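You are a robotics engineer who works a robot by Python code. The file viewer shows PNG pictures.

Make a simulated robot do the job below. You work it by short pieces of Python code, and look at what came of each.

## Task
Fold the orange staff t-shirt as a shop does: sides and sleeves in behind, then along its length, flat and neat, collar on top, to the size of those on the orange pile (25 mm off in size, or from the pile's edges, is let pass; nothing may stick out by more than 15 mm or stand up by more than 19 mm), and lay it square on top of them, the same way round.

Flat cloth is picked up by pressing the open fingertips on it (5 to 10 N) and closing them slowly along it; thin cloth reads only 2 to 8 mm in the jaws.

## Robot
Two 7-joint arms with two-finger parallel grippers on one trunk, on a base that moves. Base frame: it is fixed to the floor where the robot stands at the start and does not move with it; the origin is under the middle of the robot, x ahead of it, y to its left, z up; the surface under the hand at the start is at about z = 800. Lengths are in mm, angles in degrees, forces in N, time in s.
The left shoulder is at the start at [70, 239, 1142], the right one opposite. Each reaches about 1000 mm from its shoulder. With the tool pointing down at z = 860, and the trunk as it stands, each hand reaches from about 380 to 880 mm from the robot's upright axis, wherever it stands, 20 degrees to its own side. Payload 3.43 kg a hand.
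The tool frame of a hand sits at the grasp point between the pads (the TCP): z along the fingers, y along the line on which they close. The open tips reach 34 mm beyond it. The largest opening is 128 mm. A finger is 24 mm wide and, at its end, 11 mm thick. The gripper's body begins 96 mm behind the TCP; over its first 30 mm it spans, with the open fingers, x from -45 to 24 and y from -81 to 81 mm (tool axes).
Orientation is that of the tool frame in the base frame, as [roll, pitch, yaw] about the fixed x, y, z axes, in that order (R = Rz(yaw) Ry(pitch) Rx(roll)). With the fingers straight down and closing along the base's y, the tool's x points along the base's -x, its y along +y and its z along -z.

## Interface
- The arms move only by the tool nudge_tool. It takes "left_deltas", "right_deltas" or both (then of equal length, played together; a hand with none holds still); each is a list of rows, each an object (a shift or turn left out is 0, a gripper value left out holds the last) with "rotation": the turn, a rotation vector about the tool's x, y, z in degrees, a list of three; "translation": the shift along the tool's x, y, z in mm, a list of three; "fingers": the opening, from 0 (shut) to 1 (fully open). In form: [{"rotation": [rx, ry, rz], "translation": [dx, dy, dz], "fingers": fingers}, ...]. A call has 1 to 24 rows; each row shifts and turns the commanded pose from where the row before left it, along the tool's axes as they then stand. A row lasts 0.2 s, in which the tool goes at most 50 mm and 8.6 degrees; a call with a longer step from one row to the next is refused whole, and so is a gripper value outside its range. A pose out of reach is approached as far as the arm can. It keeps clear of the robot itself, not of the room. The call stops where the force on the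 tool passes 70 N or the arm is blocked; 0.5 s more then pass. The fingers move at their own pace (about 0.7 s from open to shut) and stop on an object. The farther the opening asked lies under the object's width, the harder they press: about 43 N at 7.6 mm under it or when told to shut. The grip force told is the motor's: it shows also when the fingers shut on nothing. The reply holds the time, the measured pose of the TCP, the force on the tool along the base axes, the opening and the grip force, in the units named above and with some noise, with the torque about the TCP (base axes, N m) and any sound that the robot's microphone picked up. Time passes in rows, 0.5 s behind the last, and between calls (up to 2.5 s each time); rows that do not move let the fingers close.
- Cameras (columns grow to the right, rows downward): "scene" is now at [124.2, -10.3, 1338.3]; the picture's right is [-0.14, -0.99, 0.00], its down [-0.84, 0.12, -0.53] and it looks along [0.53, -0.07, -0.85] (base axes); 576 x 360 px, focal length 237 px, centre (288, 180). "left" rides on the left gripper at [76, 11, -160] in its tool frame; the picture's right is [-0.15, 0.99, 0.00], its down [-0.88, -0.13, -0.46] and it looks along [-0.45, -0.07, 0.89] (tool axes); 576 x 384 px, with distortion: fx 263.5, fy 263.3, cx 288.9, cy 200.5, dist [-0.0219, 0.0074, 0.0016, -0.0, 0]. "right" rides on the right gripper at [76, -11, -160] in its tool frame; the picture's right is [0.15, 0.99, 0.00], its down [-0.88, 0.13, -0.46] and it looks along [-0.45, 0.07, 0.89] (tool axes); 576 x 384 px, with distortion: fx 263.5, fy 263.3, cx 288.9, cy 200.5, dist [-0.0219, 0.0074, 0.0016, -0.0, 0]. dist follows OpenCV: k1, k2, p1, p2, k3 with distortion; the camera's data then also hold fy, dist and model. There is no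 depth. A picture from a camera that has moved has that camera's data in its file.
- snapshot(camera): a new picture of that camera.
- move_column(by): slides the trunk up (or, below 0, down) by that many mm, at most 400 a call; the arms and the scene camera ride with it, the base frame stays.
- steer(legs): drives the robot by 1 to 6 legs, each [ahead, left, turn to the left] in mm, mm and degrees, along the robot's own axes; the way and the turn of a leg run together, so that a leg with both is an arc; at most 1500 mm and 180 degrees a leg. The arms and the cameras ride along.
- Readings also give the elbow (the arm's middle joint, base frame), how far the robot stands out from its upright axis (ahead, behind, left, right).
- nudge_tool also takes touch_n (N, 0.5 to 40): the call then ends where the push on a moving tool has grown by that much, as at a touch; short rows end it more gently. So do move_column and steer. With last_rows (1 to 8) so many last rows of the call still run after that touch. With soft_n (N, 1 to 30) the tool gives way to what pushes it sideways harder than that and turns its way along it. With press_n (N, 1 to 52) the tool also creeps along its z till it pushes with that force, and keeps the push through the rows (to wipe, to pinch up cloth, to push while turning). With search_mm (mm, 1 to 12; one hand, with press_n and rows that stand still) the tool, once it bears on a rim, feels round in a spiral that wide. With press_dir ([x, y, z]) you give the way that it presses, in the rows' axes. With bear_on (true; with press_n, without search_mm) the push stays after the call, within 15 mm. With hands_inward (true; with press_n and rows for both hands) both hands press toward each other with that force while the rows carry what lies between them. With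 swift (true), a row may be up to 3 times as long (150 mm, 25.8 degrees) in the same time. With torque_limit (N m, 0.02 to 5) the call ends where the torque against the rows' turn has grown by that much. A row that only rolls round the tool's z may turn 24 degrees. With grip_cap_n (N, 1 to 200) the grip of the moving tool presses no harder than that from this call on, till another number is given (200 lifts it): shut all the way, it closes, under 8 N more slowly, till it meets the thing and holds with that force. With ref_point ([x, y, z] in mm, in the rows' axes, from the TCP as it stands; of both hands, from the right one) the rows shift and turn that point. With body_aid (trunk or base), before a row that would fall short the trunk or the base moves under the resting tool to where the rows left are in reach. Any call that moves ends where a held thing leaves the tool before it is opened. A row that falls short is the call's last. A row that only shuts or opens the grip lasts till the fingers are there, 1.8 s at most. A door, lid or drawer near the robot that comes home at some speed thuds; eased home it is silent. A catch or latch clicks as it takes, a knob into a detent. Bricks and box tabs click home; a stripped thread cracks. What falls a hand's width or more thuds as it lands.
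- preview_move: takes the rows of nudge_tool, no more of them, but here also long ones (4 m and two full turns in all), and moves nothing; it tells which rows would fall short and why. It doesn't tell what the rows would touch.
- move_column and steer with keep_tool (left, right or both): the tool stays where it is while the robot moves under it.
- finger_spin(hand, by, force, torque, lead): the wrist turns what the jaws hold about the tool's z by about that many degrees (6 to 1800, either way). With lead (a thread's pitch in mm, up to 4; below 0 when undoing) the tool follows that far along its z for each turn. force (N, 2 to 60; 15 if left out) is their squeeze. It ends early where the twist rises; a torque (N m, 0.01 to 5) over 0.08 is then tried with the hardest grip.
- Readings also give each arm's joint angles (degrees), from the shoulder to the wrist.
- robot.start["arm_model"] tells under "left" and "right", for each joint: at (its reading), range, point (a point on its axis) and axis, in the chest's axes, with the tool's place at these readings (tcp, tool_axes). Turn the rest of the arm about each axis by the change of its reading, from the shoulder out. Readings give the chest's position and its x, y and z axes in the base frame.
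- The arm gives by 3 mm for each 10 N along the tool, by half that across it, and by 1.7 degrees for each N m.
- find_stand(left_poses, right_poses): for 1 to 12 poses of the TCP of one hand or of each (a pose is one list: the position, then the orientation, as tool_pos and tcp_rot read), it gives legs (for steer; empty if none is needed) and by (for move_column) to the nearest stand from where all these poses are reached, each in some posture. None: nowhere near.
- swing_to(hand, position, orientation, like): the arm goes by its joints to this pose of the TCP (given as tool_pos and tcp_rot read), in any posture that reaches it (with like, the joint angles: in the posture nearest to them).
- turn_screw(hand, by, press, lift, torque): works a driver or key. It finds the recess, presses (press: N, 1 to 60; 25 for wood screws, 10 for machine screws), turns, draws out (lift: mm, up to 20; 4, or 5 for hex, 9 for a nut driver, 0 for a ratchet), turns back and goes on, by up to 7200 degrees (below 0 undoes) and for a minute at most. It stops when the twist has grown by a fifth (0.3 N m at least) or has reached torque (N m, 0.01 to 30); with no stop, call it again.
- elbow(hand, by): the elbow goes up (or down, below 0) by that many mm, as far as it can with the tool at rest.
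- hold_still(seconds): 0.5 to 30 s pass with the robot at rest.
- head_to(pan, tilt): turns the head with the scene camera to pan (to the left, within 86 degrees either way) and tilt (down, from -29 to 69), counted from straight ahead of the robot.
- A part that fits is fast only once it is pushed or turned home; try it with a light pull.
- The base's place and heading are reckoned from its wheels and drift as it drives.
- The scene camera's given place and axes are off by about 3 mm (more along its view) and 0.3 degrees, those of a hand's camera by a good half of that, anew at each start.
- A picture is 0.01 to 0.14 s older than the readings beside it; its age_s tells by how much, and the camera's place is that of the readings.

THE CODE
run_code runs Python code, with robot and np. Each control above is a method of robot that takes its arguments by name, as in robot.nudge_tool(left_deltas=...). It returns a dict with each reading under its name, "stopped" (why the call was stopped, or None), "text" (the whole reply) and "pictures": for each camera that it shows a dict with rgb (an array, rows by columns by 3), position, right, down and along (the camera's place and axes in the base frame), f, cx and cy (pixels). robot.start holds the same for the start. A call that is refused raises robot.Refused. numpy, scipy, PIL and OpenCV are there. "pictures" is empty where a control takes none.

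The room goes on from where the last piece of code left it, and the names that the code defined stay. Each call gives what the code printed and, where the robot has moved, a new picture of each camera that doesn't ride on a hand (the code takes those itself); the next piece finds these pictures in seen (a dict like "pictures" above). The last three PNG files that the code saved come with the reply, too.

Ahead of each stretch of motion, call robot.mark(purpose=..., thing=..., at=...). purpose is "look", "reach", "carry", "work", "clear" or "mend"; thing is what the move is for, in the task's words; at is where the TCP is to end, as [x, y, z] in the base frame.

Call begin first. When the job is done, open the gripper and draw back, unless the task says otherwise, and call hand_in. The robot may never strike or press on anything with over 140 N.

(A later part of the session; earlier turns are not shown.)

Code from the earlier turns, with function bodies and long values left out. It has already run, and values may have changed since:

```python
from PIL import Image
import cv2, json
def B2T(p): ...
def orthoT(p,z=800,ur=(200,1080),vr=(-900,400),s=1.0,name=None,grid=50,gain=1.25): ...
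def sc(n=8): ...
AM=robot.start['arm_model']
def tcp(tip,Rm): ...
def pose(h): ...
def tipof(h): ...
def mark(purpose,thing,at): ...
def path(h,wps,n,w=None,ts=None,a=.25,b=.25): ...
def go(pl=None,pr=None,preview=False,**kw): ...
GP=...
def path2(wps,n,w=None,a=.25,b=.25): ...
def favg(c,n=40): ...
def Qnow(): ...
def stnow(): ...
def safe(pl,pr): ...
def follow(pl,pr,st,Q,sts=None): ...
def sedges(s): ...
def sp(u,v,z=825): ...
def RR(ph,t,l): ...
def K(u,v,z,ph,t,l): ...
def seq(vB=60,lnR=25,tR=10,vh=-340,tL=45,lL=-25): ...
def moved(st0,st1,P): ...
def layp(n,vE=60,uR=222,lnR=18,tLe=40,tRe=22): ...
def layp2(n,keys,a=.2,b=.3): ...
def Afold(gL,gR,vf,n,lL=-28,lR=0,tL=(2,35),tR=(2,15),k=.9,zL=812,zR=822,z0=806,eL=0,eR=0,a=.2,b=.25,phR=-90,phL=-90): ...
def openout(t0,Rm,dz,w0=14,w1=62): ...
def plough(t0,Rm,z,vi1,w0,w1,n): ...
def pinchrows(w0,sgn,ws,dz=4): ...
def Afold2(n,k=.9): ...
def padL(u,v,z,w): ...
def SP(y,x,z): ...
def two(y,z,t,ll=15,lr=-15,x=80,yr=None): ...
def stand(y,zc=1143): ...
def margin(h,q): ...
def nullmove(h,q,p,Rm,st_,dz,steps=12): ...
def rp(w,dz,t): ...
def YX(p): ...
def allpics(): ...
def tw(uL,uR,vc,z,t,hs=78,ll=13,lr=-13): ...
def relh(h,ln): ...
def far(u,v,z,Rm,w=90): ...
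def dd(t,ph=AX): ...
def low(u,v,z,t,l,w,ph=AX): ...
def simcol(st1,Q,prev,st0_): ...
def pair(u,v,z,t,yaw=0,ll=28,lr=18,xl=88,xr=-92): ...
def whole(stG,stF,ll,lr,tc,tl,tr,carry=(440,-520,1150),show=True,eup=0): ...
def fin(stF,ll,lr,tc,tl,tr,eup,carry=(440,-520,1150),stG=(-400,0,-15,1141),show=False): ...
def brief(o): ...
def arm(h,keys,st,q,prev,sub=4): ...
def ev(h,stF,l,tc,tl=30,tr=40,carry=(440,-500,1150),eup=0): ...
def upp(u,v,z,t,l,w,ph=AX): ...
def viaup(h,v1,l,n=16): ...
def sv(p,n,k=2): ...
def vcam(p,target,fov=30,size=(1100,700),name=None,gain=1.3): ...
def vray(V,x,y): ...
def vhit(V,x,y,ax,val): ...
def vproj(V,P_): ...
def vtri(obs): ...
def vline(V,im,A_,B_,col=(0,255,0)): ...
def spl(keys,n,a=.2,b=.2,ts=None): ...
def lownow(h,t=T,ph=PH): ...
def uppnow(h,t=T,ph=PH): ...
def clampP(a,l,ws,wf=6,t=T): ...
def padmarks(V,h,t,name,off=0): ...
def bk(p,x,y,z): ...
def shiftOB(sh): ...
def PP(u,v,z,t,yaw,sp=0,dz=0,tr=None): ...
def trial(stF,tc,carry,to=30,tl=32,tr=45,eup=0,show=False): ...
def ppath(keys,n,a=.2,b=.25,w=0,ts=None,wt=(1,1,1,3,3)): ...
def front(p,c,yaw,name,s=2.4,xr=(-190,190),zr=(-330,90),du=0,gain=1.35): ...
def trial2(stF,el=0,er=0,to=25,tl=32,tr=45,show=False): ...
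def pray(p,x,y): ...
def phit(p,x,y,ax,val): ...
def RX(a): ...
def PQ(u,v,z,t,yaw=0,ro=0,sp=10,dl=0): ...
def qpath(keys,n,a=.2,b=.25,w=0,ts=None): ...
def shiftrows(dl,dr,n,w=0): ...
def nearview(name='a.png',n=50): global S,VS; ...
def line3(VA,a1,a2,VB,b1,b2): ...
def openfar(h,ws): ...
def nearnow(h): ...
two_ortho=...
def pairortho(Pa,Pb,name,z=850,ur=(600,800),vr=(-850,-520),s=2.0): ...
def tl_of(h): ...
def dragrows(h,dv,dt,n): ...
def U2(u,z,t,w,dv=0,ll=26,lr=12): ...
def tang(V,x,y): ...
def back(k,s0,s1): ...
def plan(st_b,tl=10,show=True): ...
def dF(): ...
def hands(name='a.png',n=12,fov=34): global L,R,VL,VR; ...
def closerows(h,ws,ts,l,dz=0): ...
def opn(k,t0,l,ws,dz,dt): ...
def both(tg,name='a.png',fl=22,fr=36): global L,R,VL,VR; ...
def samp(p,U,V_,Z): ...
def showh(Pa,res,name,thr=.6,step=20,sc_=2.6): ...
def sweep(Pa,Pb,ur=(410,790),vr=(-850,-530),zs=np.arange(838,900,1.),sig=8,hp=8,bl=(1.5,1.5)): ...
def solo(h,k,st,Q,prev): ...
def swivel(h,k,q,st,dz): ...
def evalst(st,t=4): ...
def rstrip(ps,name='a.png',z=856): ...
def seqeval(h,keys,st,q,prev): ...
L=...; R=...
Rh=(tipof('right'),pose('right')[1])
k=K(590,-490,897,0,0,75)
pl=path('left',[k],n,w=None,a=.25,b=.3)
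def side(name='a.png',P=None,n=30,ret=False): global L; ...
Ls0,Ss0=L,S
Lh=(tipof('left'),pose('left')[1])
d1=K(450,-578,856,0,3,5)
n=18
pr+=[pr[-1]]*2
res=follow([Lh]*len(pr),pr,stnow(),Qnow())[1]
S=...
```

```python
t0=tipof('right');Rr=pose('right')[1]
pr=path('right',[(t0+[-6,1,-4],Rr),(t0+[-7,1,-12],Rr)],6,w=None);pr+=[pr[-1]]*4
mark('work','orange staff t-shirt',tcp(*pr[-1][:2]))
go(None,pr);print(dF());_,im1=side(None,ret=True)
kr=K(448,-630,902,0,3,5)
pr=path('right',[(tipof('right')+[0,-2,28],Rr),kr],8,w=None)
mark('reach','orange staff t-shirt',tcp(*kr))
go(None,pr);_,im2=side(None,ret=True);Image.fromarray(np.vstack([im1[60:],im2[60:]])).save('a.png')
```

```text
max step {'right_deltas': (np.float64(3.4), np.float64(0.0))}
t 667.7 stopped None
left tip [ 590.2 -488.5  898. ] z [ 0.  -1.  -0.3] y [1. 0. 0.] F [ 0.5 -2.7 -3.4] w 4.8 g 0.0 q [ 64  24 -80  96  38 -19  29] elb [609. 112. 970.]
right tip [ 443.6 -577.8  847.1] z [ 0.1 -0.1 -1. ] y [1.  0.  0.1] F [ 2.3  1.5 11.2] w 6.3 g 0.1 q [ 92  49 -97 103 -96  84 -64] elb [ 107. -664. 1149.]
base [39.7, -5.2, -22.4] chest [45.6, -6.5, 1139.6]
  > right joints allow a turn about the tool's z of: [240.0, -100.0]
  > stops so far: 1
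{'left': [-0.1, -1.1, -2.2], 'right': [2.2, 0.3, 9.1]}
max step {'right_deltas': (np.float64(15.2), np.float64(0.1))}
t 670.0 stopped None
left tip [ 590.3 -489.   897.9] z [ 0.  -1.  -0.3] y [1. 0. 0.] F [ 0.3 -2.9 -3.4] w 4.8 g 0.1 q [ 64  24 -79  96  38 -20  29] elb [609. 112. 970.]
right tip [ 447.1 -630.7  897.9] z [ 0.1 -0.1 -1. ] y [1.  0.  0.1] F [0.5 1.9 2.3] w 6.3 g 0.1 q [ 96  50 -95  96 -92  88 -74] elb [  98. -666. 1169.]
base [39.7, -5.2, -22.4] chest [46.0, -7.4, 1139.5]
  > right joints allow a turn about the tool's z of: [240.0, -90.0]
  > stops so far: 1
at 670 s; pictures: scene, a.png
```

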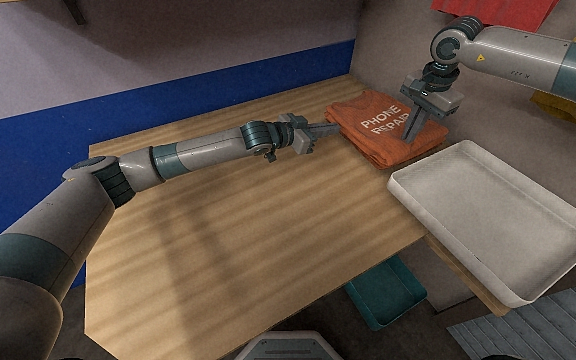

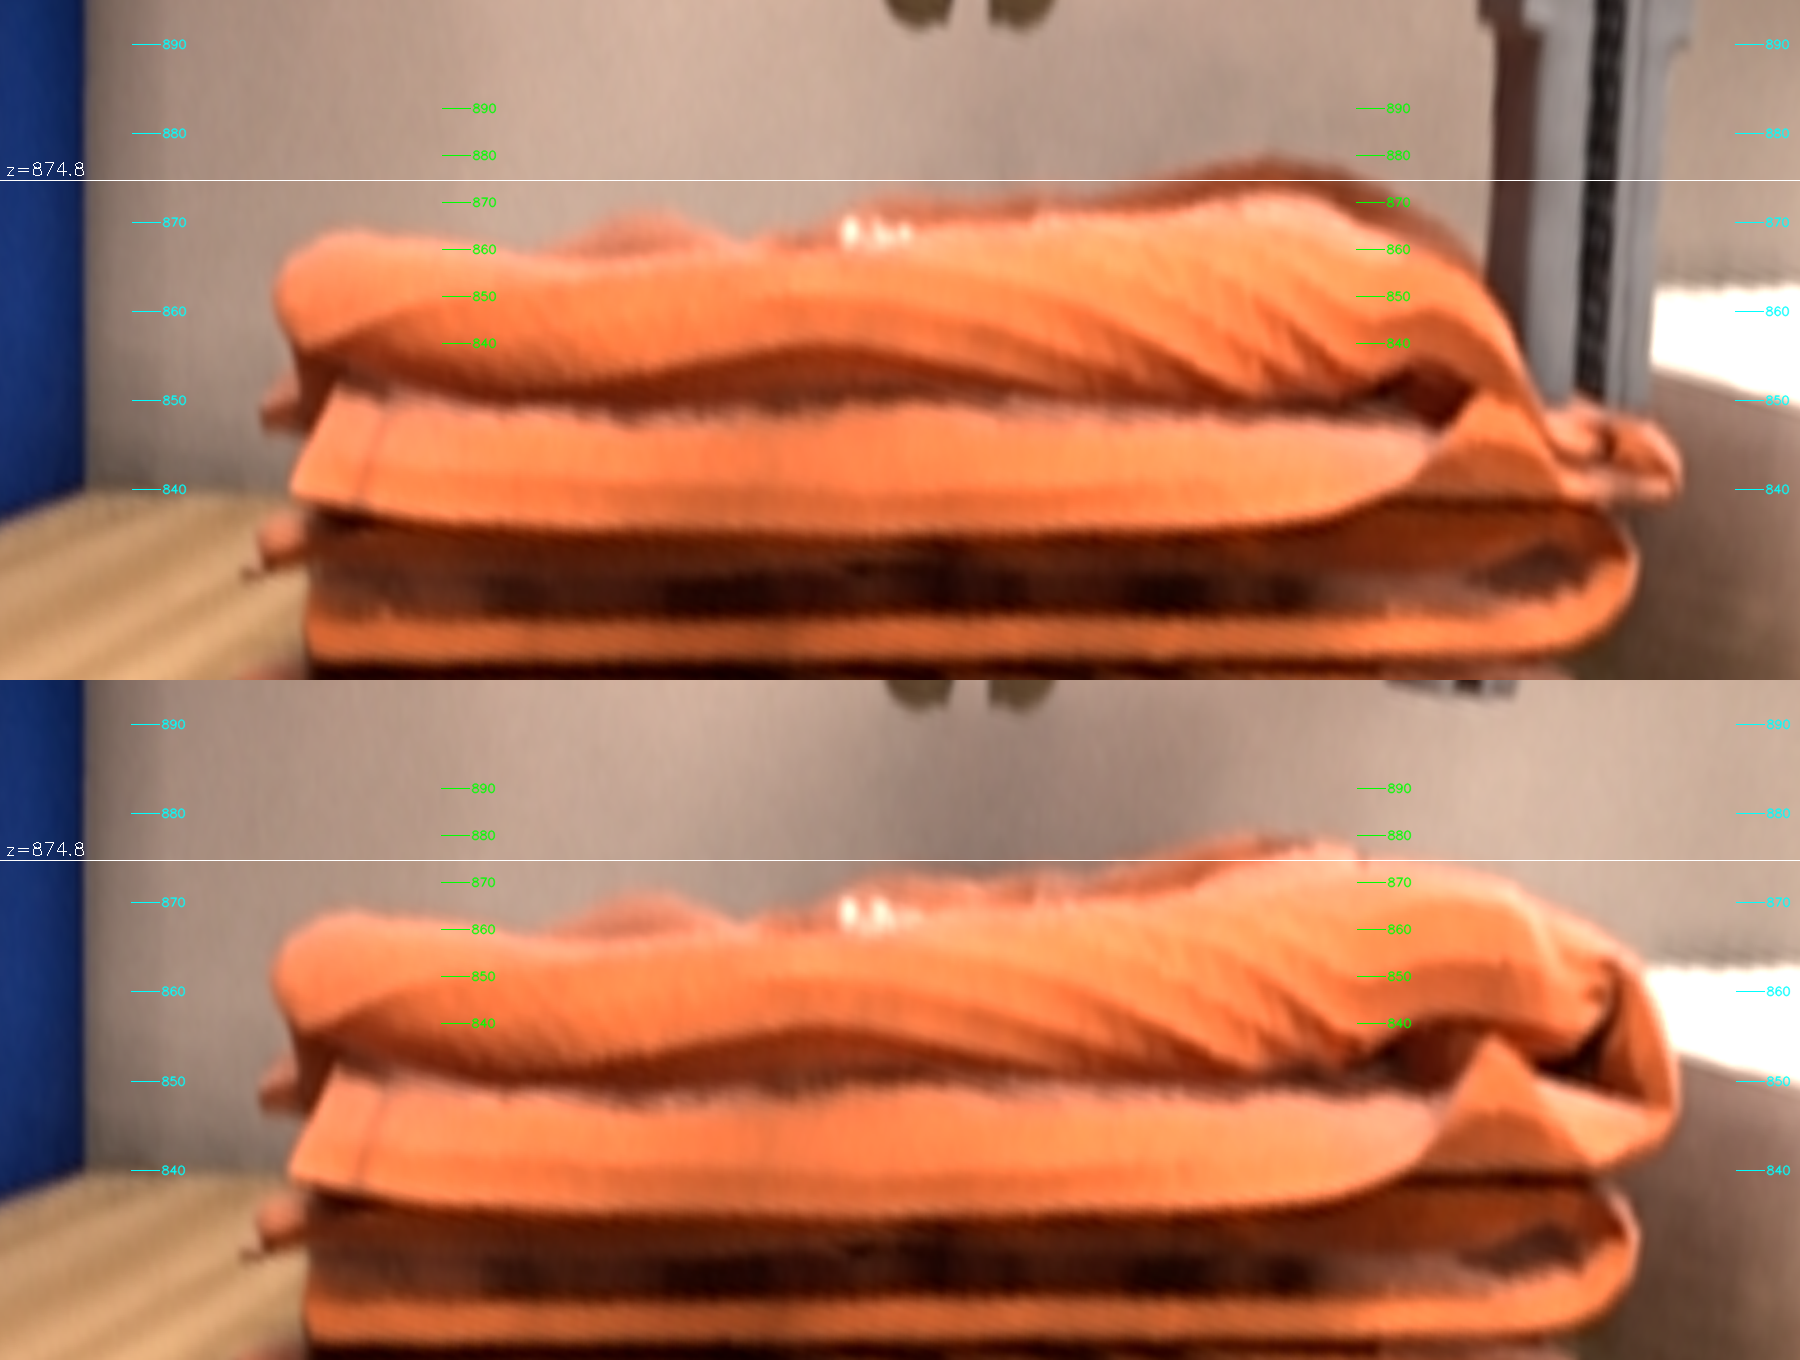

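```python
def pat(u,v,z,t,l,w=6,top=886,du=-3,dv=0,ph=0):
    R_=RR(ph,t,l);P=lambda f,zz:(np.array([u-du*(1-f),v-dv*(1-f),zz],float),R_,w)
    return [P(0,top),P(.3,top-(top-z)*.42),P(.7,z+9),P(1,z+2),P(1,z),P(1,z),P(1,z+4),P(1,z+20)]
def link(a,b,w=6,z=None):
    m=(a[0]+b[0])/2;m[2]=max(b[0][2]+3,m[2]) if z is None else z
    n=int(max(1,np.ceil(np.linalg.norm((a[0]-b[0])[:2])/32)))
    pp=path2([a[:2],(a[0]*[1,1,0]+(b[0]-a[0])*[.2,.2,0]+[0,0,b[0][2]-2],a[1]),(m+(b[0]-a[0])*[.15,.15,0],b[1]),b[:2]],n+2,w=b[2],a=0,b=0)
    return pp[:-1]
def pats(h,plist):
    rows=[];cur=(tipof(h),pose(h)[1],None)
    for p_ in plist:
        if rows: rows+=link(cur,p_[0])
        rows+=p_;cur=rows[-1]
    return rows
def run(h,rows,other,purpose='work'):
    pl,pr=([other]*len(rows),rows) if h=='right' else (rows,[other]*len(rows))
    res=follow(pl,pr,stnow(),Qnow())[1];print(len(rows),res)
    c=[v for k,v in res['cR' if h=='right' else 'cL'].items()]
    a=(None,rows) if h=='right' else (rows,None)
    if res['err']<2 and min(c+[99])>5 and res['gg']>25 and safe(*a):
        mark(purpose,'orange staff t-shirt',tcp(*rows[-1][:2]));return go(*a)
    print('NOT RUN')
rows=pats('right',[pat(444,-635,842,3,5),pat(444,-690,842,3,7)])
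rows+=path2([rows[-1][:2],K(446,-700,884,0,3,8),K(447,-738,893,0,3,11)],4,w=6,a=0,b=.4)
r=run('right',rows,Lh);side();S=sc(30);two_ortho(Ss0,S,'b.png')
```

```text
23 {'err': 0, 'L': [65, 23, -81, 95, 39, -18, 29], 'eL': [608, 109, 974], 'cL': {}, 'R': [95, 50, -96, 82, -97, 86, -87], 'eR': [96, -667, 1166], 'cR': {'elbow-yellow': 38, 'upper-yellow': 41, 'grip-tray': 34, 'wrist-red': 40, 'fore-red': 42, 'fore-yellow': 44}, 'gg': 136, 'ad': 438}
max step {'right_deltas': (np.float64(19.7), np.float64(1.4))}
every row is in reach
max step {'right_deltas': (np.float64(19.7), np.float64(1.4))}
t 675.3 stopped None
left tip [ 590.1 -489.1  898. ] z [ 0.  -1.  -0.3] y [1. 0. 0.] F [ 0.8 -2.9 -3.3] w 4.8 g 0.2 q [ 64  24 -79  96  38 -20  29] elb [609. 112. 970.]
right tip [ 447.1 -737.9  892.8] z [ 0.1 -0.2 -1. ] y [ 1.  -0.   0.1] F [0.2 1.7 2.8] w 6.3 g 0.0 q [ 96  51 -97  83 -97  86 -86] elb [  92. -668. 1168.]
base [39.7, -5.2, -22.5] chest [45.9, -7.6, 1139.6]
  > right joints allow a turn about the tool's z of: [260.0, -80.0]
  > stops so far: 1
at 675 s; pictures: scene, a.png, b.png
```

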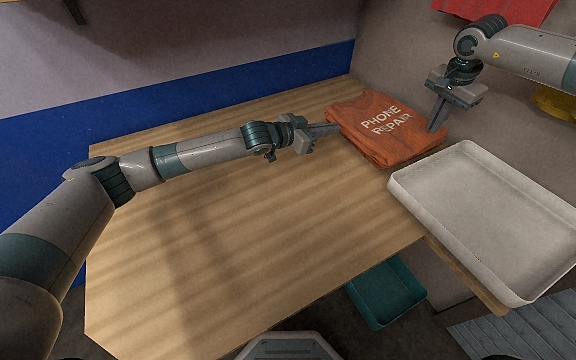

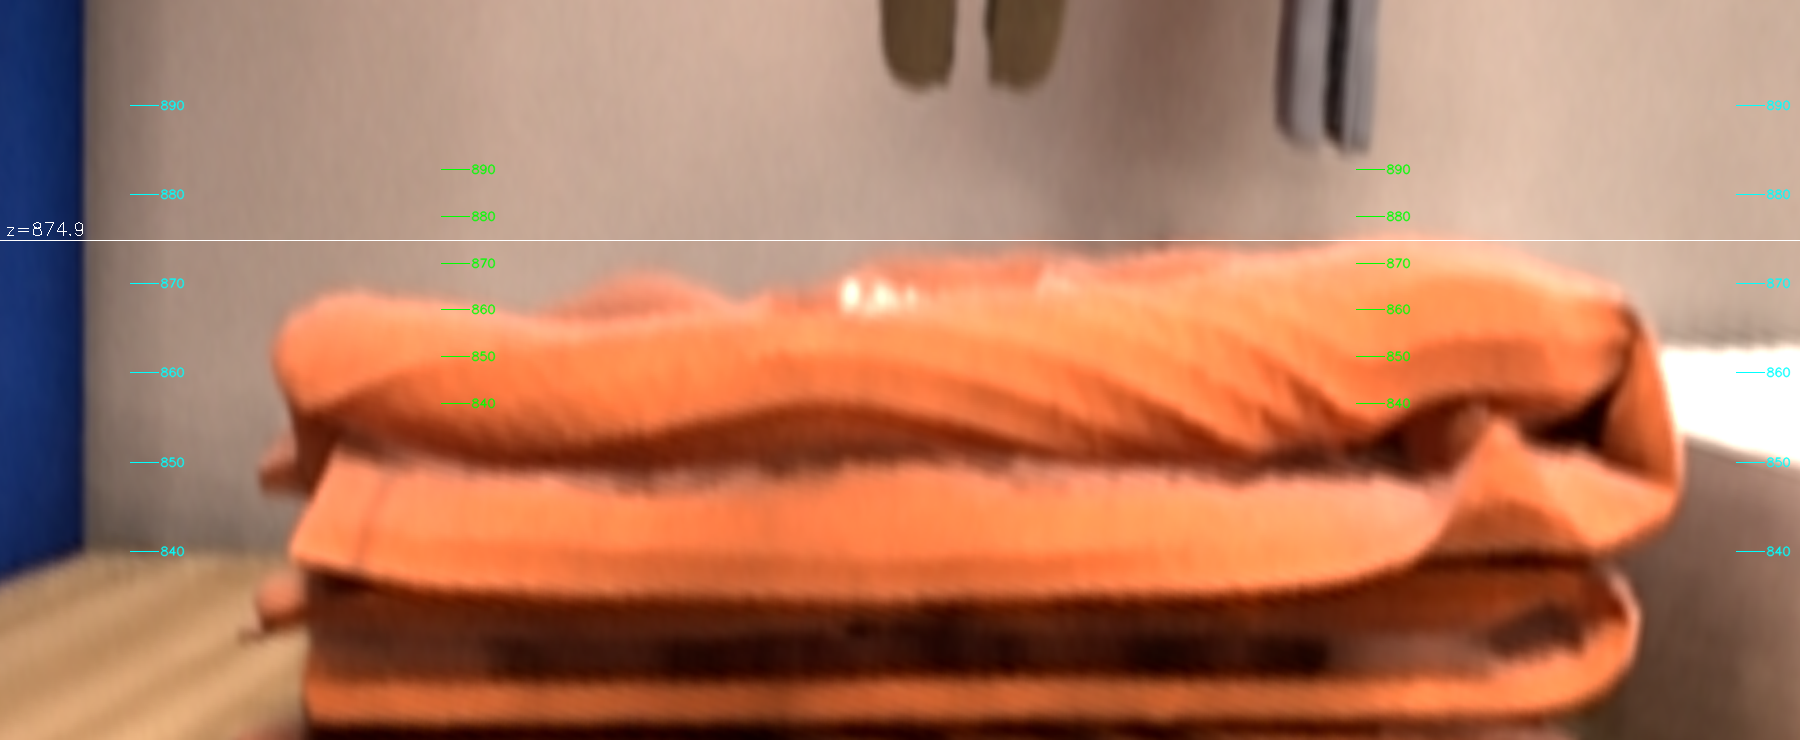

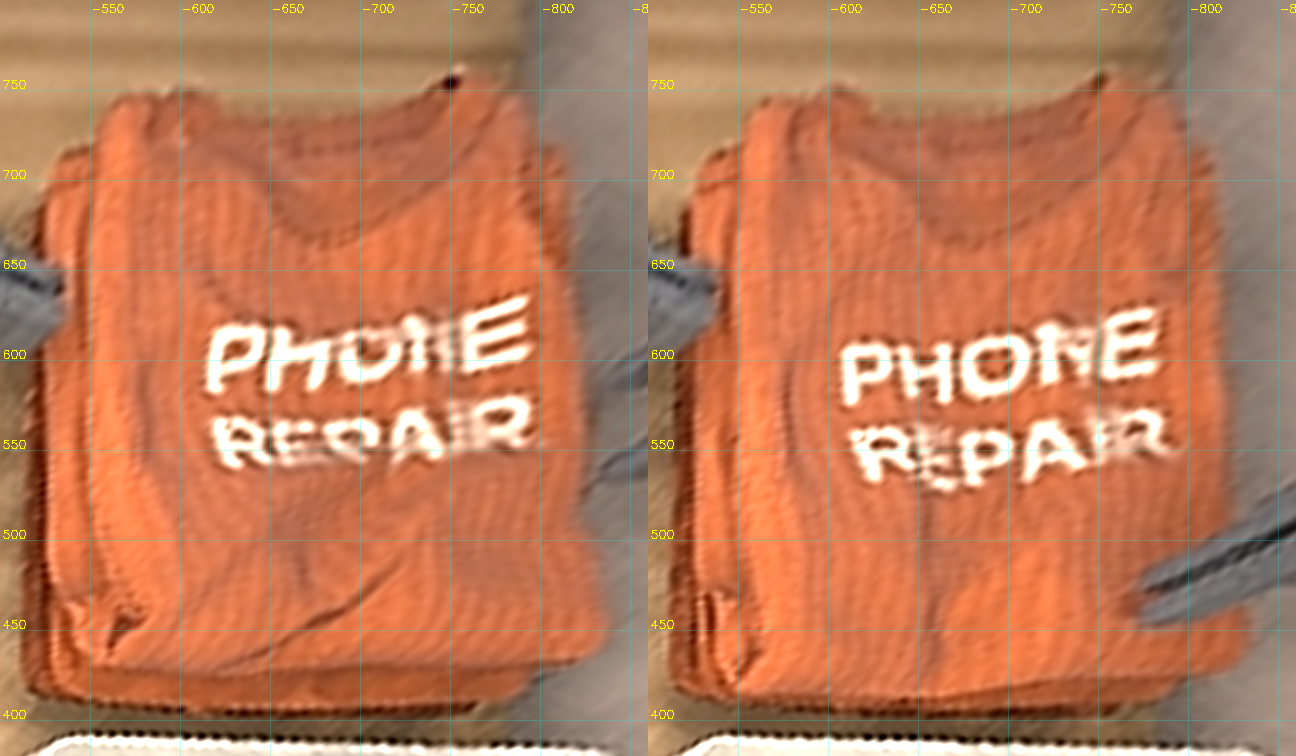

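```python
St=S
rows=pats('right',[pat(445,-748,842,3,12),pat(447,-806,843,3,17)])
rows+=path2([rows[-1][:2],K(455,-806,884,0,3,17),K(490,-802,892,0,3,17)],4,w=6,a=0,b=.4)
r=run('right',rows,Lh);side();S=sc(30);two_ortho(St,S,'b.png');R=favg('right',16);orthoT(R,858,(400,800),(-860,-660),2.4,'c.png',gain=2.2)
```

```text
23 {'err': 0, 'L': [65, 23, -80, 95, 39, -19, 29], 'eL': [609, 109, 974], 'cL': {}, 'R': [95, 43, -98, 65, -101, 82, -95], 'eR': [147, -649, 1164], 'cR': {'wrist-red': 3, 'fore-red': 2, 'fore-yellow': 19, 'elbow-yellow': 39, 'upper-yellow': 42, 'grip-yellow': 40, 'grip-tray': 34, 'grip-red2': 41, 'wrist-red2': 36, 'fore-red2': 44}, 'gg': 180, 'ad': 479}
NOT RUN
at 675 s; pictures: a.png, b.png, c.png
```

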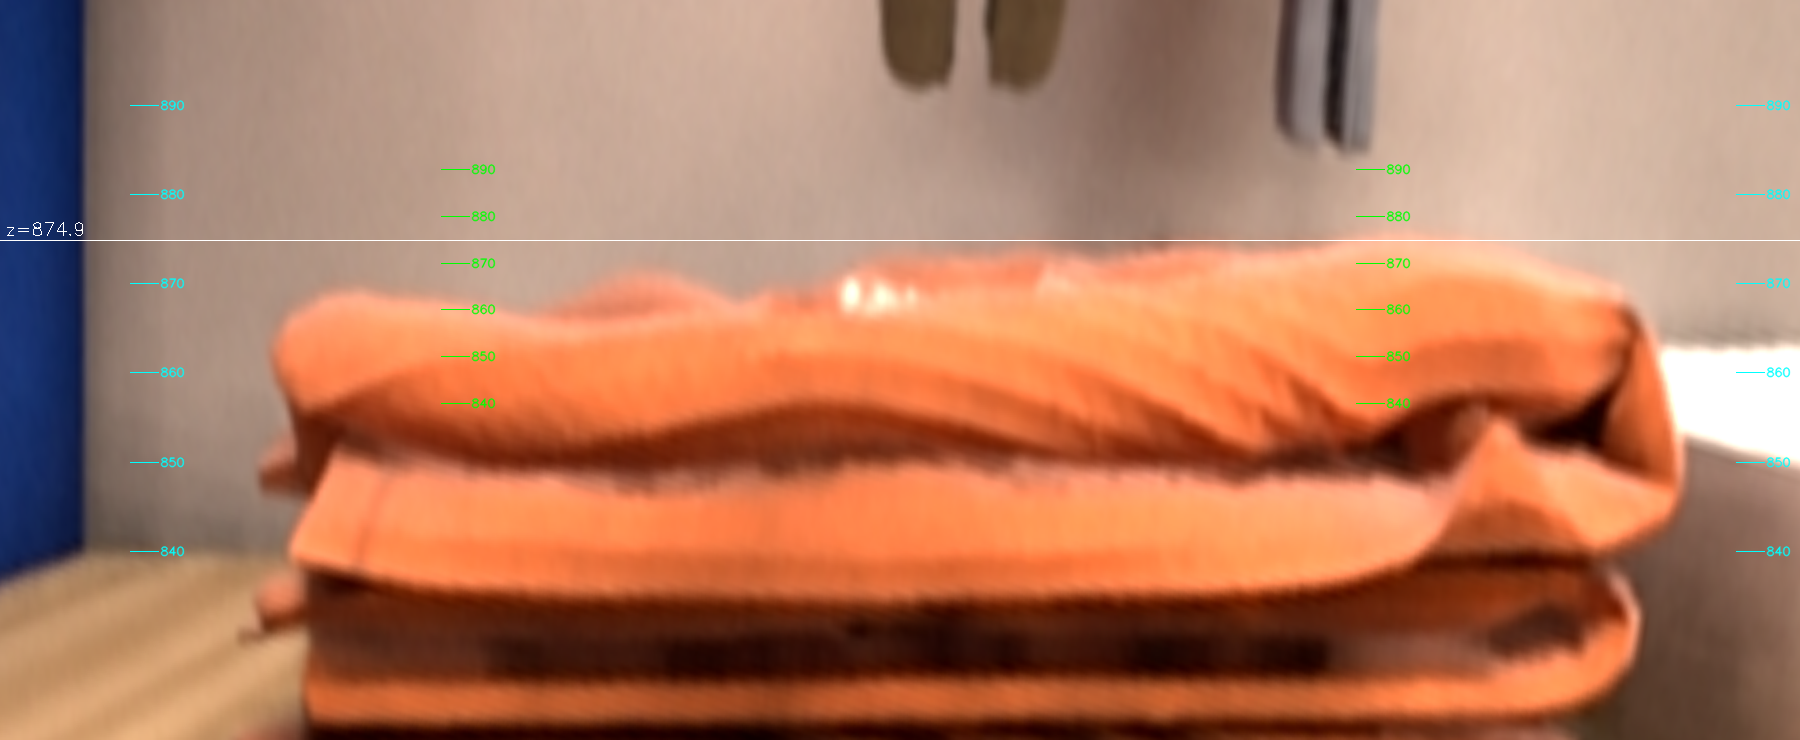

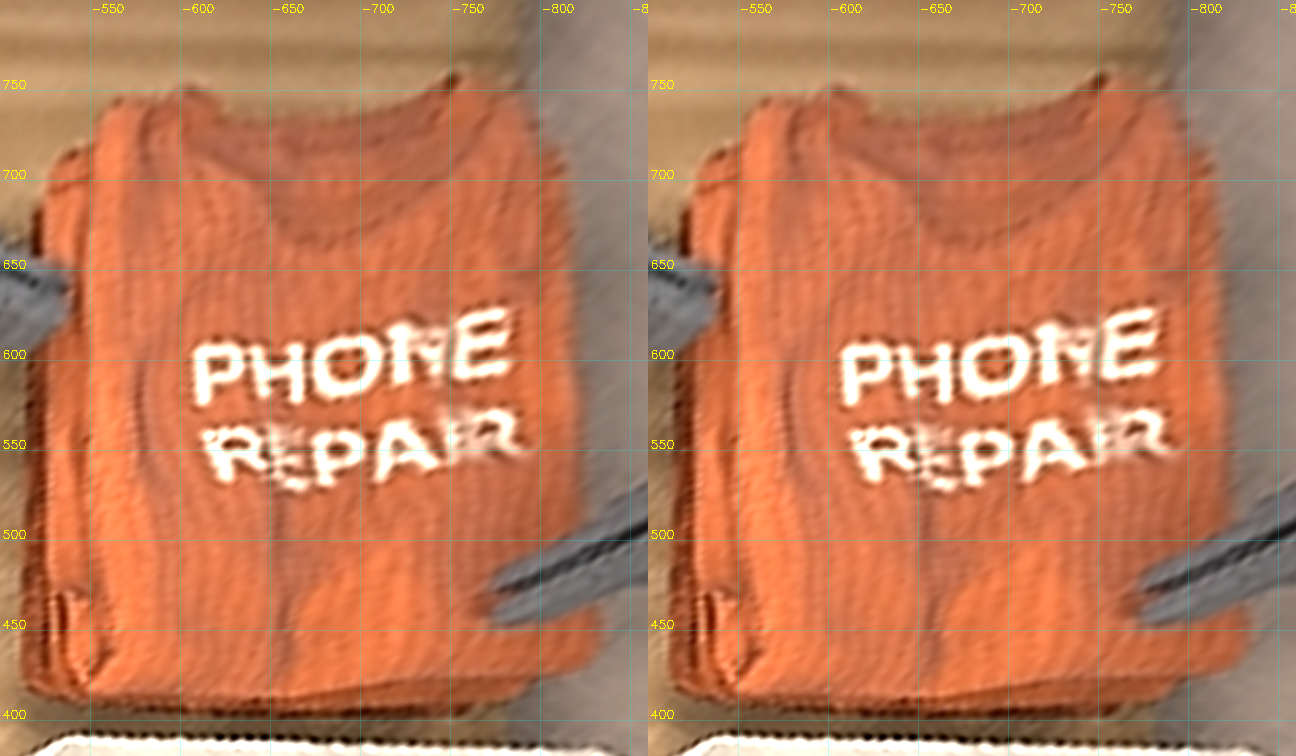

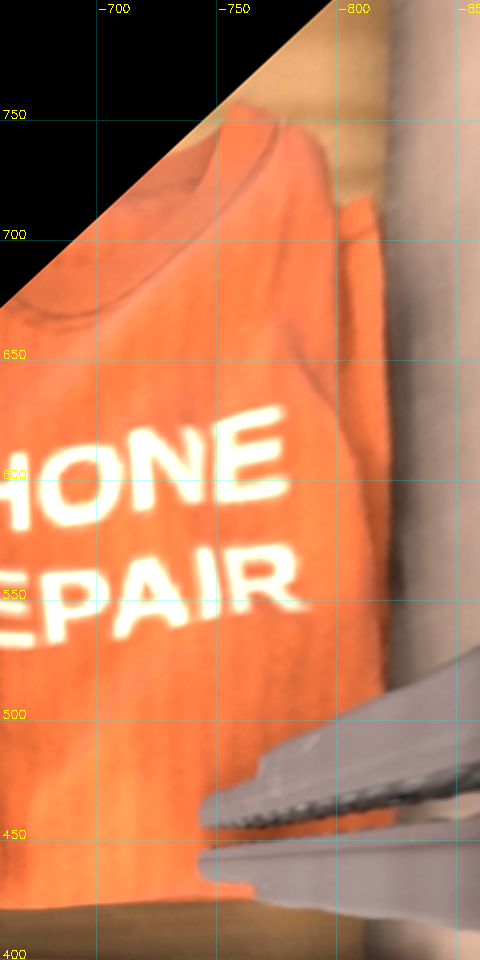

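```python
rows=pats('right',[pat(445,-750,842,3,14),pat(447,-808,844,3,21)])
rows+=path2([rows[-1][:2],K(455,-808,884,0,3,21),K(490,-804,892,0,3,21)],4,w=6,a=0,b=.4)
r=run('right',rows,Lh);side();S=sc(30);two_ortho(St,S,'b.png');R=favg('right',16);orthoT(R,858,(400,800),(-860,-660),2.4,'c.png',gain=2.0)
```

```text
23 {'err': 0, 'L': [65, 23, -80, 95, 39, -19, 29], 'eL': [609, 109, 974], 'cL': {}, 'R': [95, 43, -100, 69, -105, 82, -91], 'eR': [144, -651, 1165], 'cR': {'wrist-red': 19, 'fore-red': 18, 'elbow-yellow': 39, 'upper-yellow': 42, 'grip-tray': 34, 'grip-yellow': 40, 'fore-yellow': 29}, 'gg': 175, 'ad': 479}
max step {'right_deltas': (np.float64(21.9), np.float64(3.9))}
every row is in reach
max step {'right_deltas': (np.float64(21.9), np.float64(3.9))}
t 680.5 stopped None
left tip [ 590.5 -489.5  897.8] z [ 0.  -1.  -0.3] y [1. 0. 0.] F [ 0.8 -3.  -3. ] w 4.8 g 0.1 q [ 64  24 -80  96  38 -20  29] elb [609. 112. 971.]
right tip [ 489.9 -803.4  891.7] z [ 0.1 -0.4 -0.9] y [ 1.  -0.   0.1] F [0.6 1.2 2.2] w 6.3 g 0.0 q [  96   44  -99   71 -106   83  -90] elb [ 139. -653. 1167.]
base [39.7, -5.2, -22.5] chest [46.3, -7.6, 1140.4]
  > right joints allow a turn about the tool's z of: [270.0, -80.0]
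  > stops so far: 1
at 680 s; pictures: scene, a.png, b.png, c.png
```

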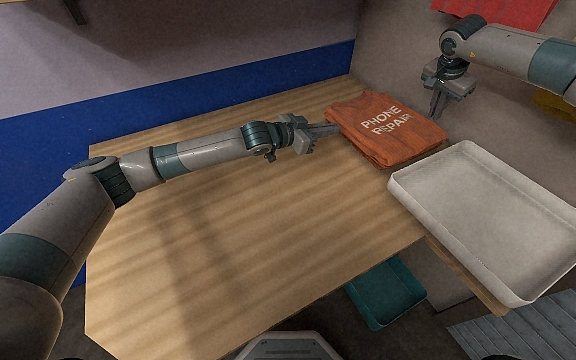

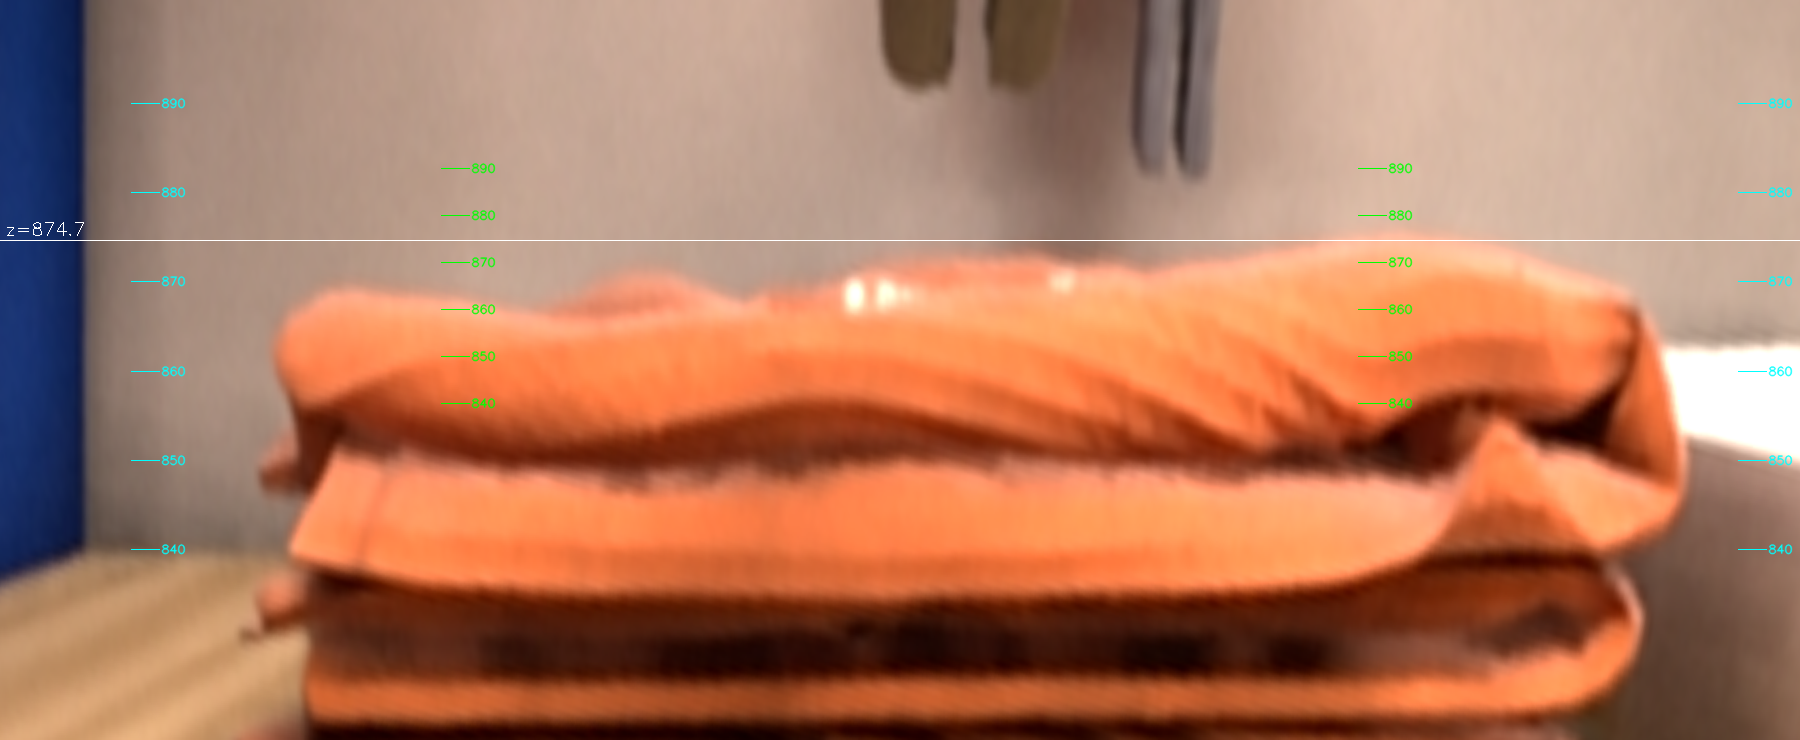

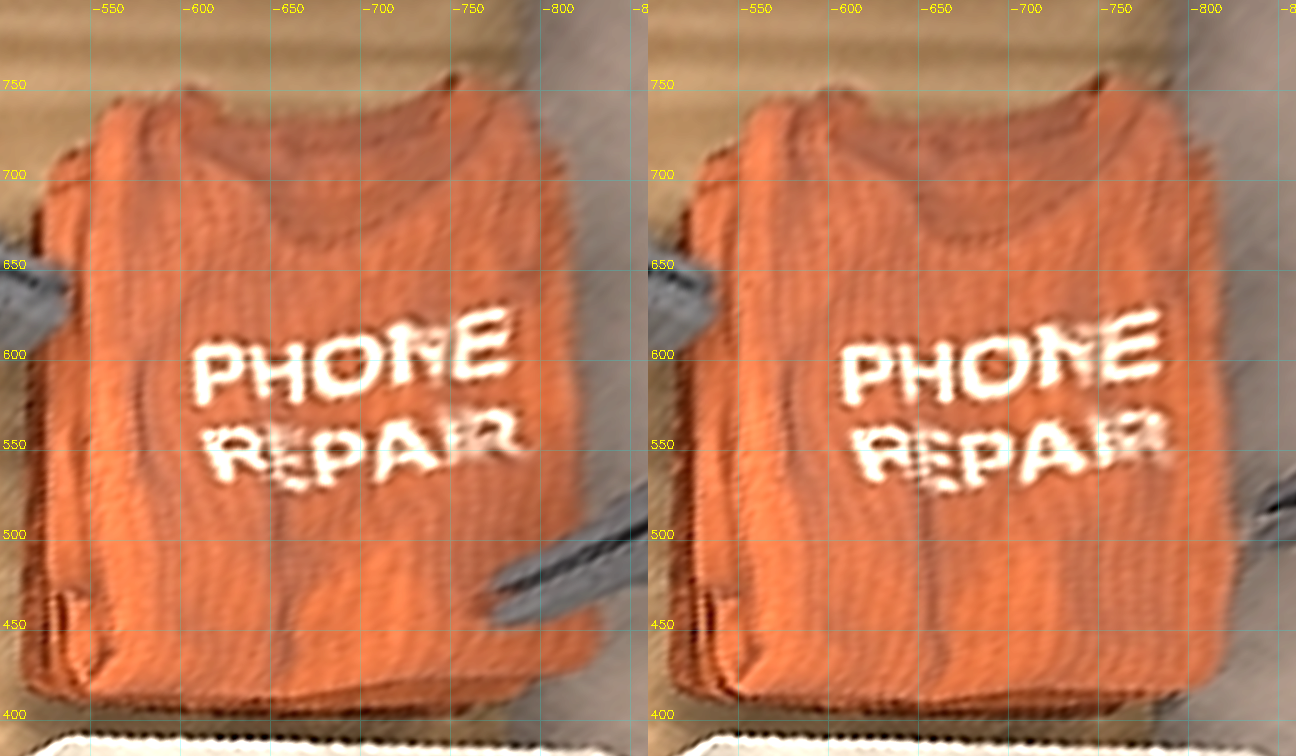

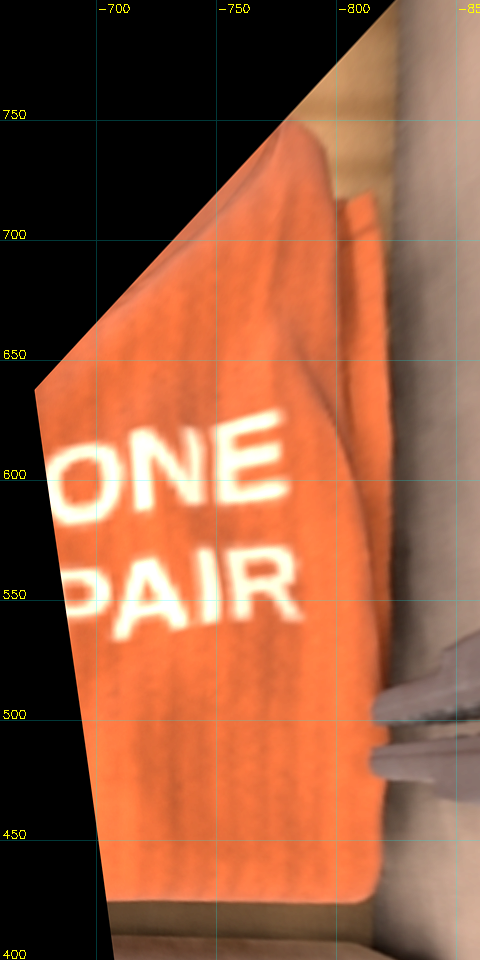

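```python
Su,Ru=S,R
rows=pats('right',[pat(505,-812,846,3,22,w=26,du=0,dv=-5),pat(583,-806,846,4,22,w=26,du=0,dv=-6)])
rows+=path2([rows[-1][:2],K(592,-804,886,0,6,22),K(640,-792,893,0,16,20)],4,w=16,a=0,b=.4)
r=run('right',rows,Lh);side();S=sc(30);two_ortho(Su,S,'b.png');R=favg('right',16);rstrip([Ru,R],'c.png')
```

```text
24 {'err': 0, 'L': [65, 23, -80, 95, 39, -18, 29], 'eL': [608, 109, 974], 'cL': {}, 'R': [91, 27, -94, 43, -104, 69, -97], 'eR': [250, -590, 1146], 'cR': {'wrist-red': 23, 'fore-red': 22, 'grip-wall': 44}, 'gg': 167, 'ad': 477}
max step {'right_deltas': (np.float64(21.1), np.float64(4.2))}
every row is in reach
max step {'right_deltas': (np.float64(21.1), np.float64(4.2))}
t 685.8 stopped None
left tip [ 590.7 -489.2  897.8] z [ 0.  -1.  -0.3] y [1. 0. 0.] F [ 1.3 -2.7 -3.4] w 4.8 g 0.0 q [ 64  24 -79  96  38 -20  29] elb [609. 112. 971.]
right tip [ 640.8 -792.   893.9] z [ 0.3 -0.3 -0.9] y [1.  0.  0.3] F [0.3 1.7 2. ] w 16.3 g 0.2 q [  91   29  -94   46 -105   70  -95] elb [ 243. -597. 1148.]
base [39.7, -5.2, -22.5] chest [46.7, -7.4, 1140.4]
  > right joints allow a turn about the tool's z of: [270.0, -70.0]
  > stops so far: 1
at 686 s; pictures: scene, a.png, b.png, c.png
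```

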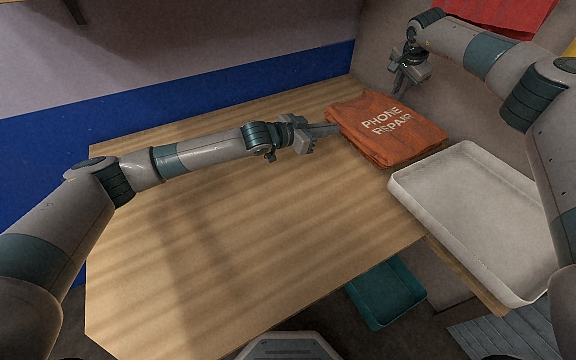

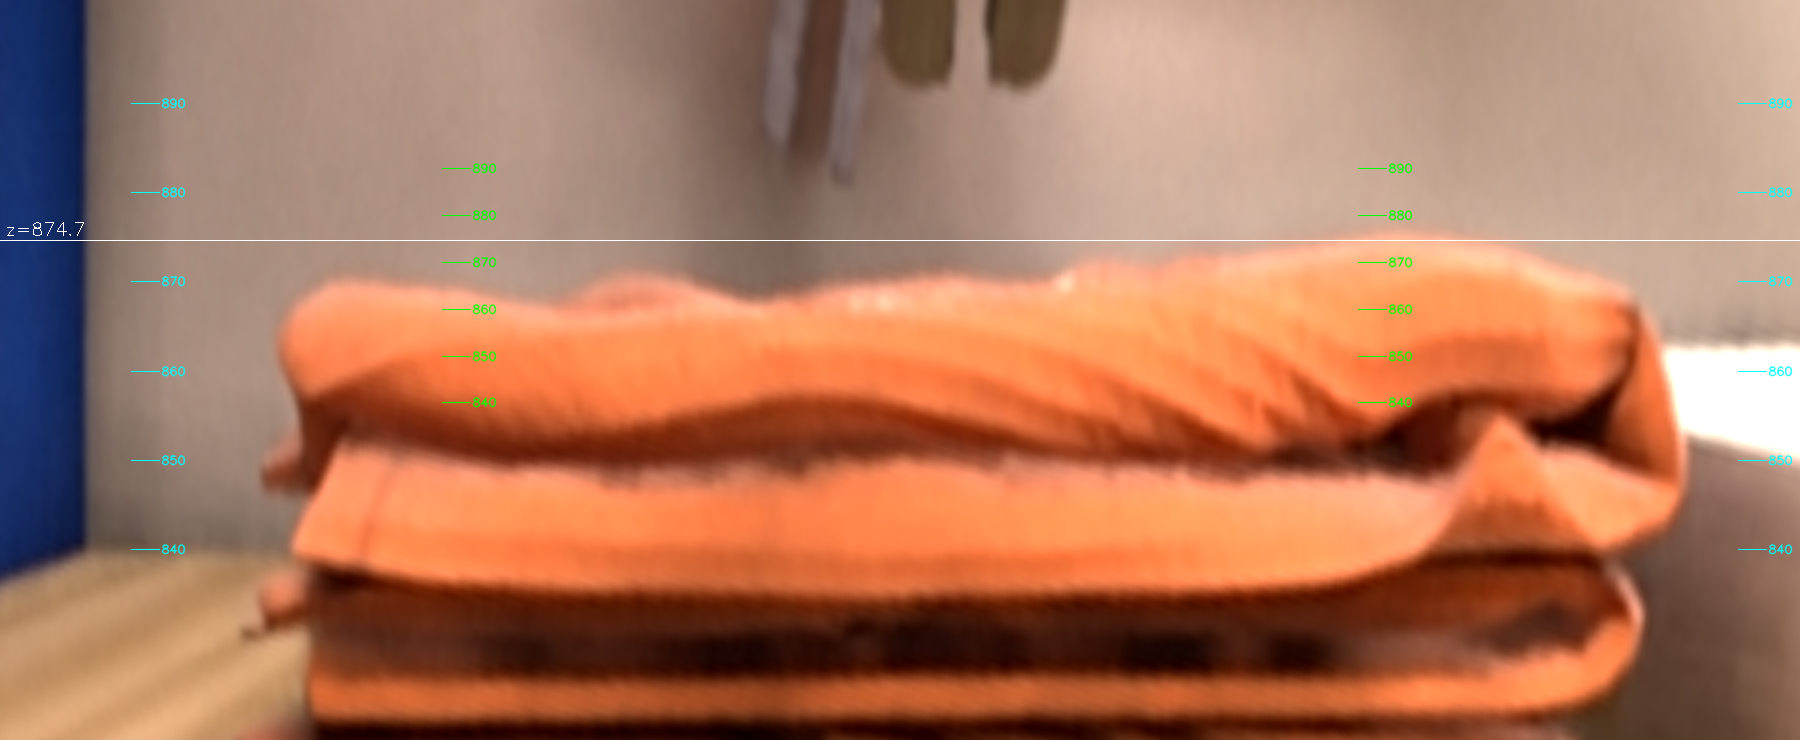

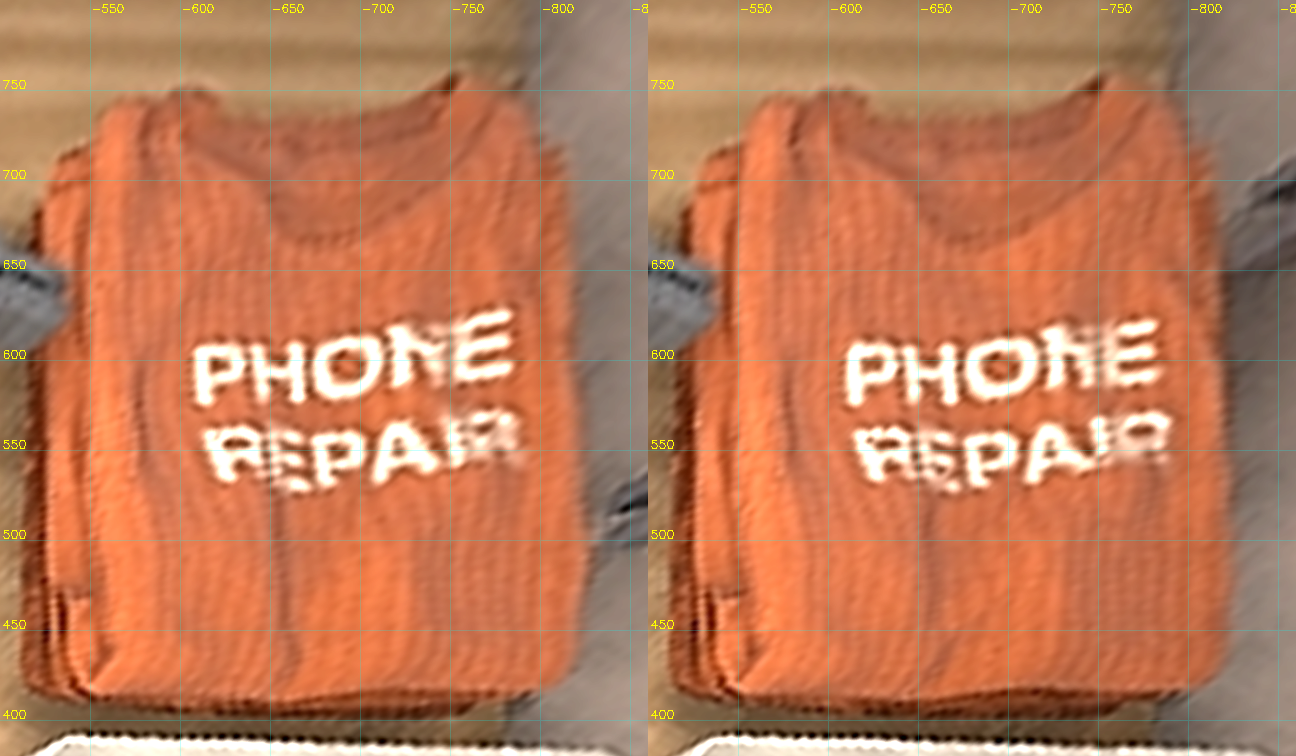

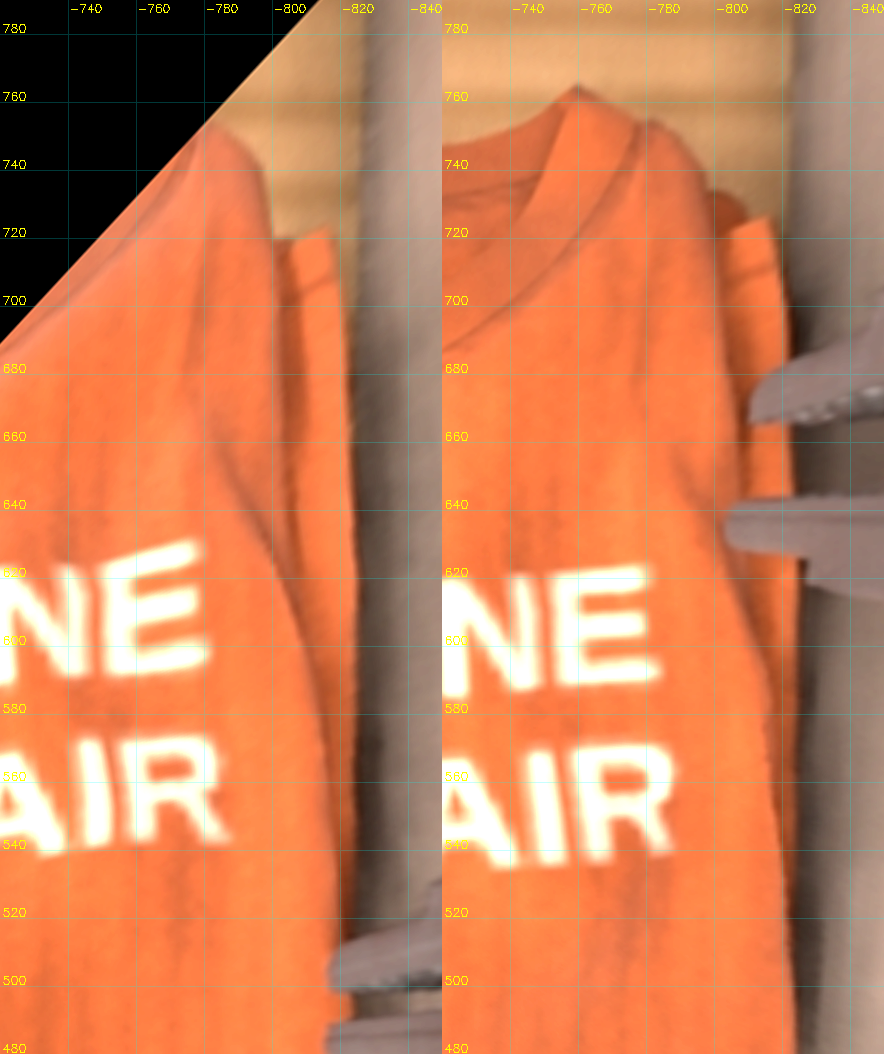

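```python
Sv,Rv=S,R
cur=(tipof('right'),pose('right')[1])
for t in(22,28,34):
  for l in(12,18):
    print(t,l,seqeval('right',[K(670,-788,880,0,t-4,l),K(712,-782,857,0,t,l),K(714,-806,855,0,t+2,l)],stnow(),Qnow()[1],cur))
sv(R,'a.png')
```

```text
22 12 ['e26 q4=2 wrist-red:1']
22 18 ['e0 q4=30 fore-red:28', 'e123 q4=2 fore-red:32']
28 12 ['e0 q4=34 fore-red:5', 'e1 q4=8 fore-red:9', 'e306 q4=2 wrist-red:24']
28 18 ['e0 q4=43 fore-red:30', 'e0 q4=30 fore-red:36', 'e0 q4=18 fore-red:42']
34 12 ['e0 q4=45 fore-red:13', 'e0 q4=34 fore-red:18', 'e0 q4=22 fore-red:37']
34 18 ['e0 q4=51 fore-red:30', 'e0 q4=42 fore-red:43', 'e0 q4=35 None:None']
at 686 s; pictures: a.png
```

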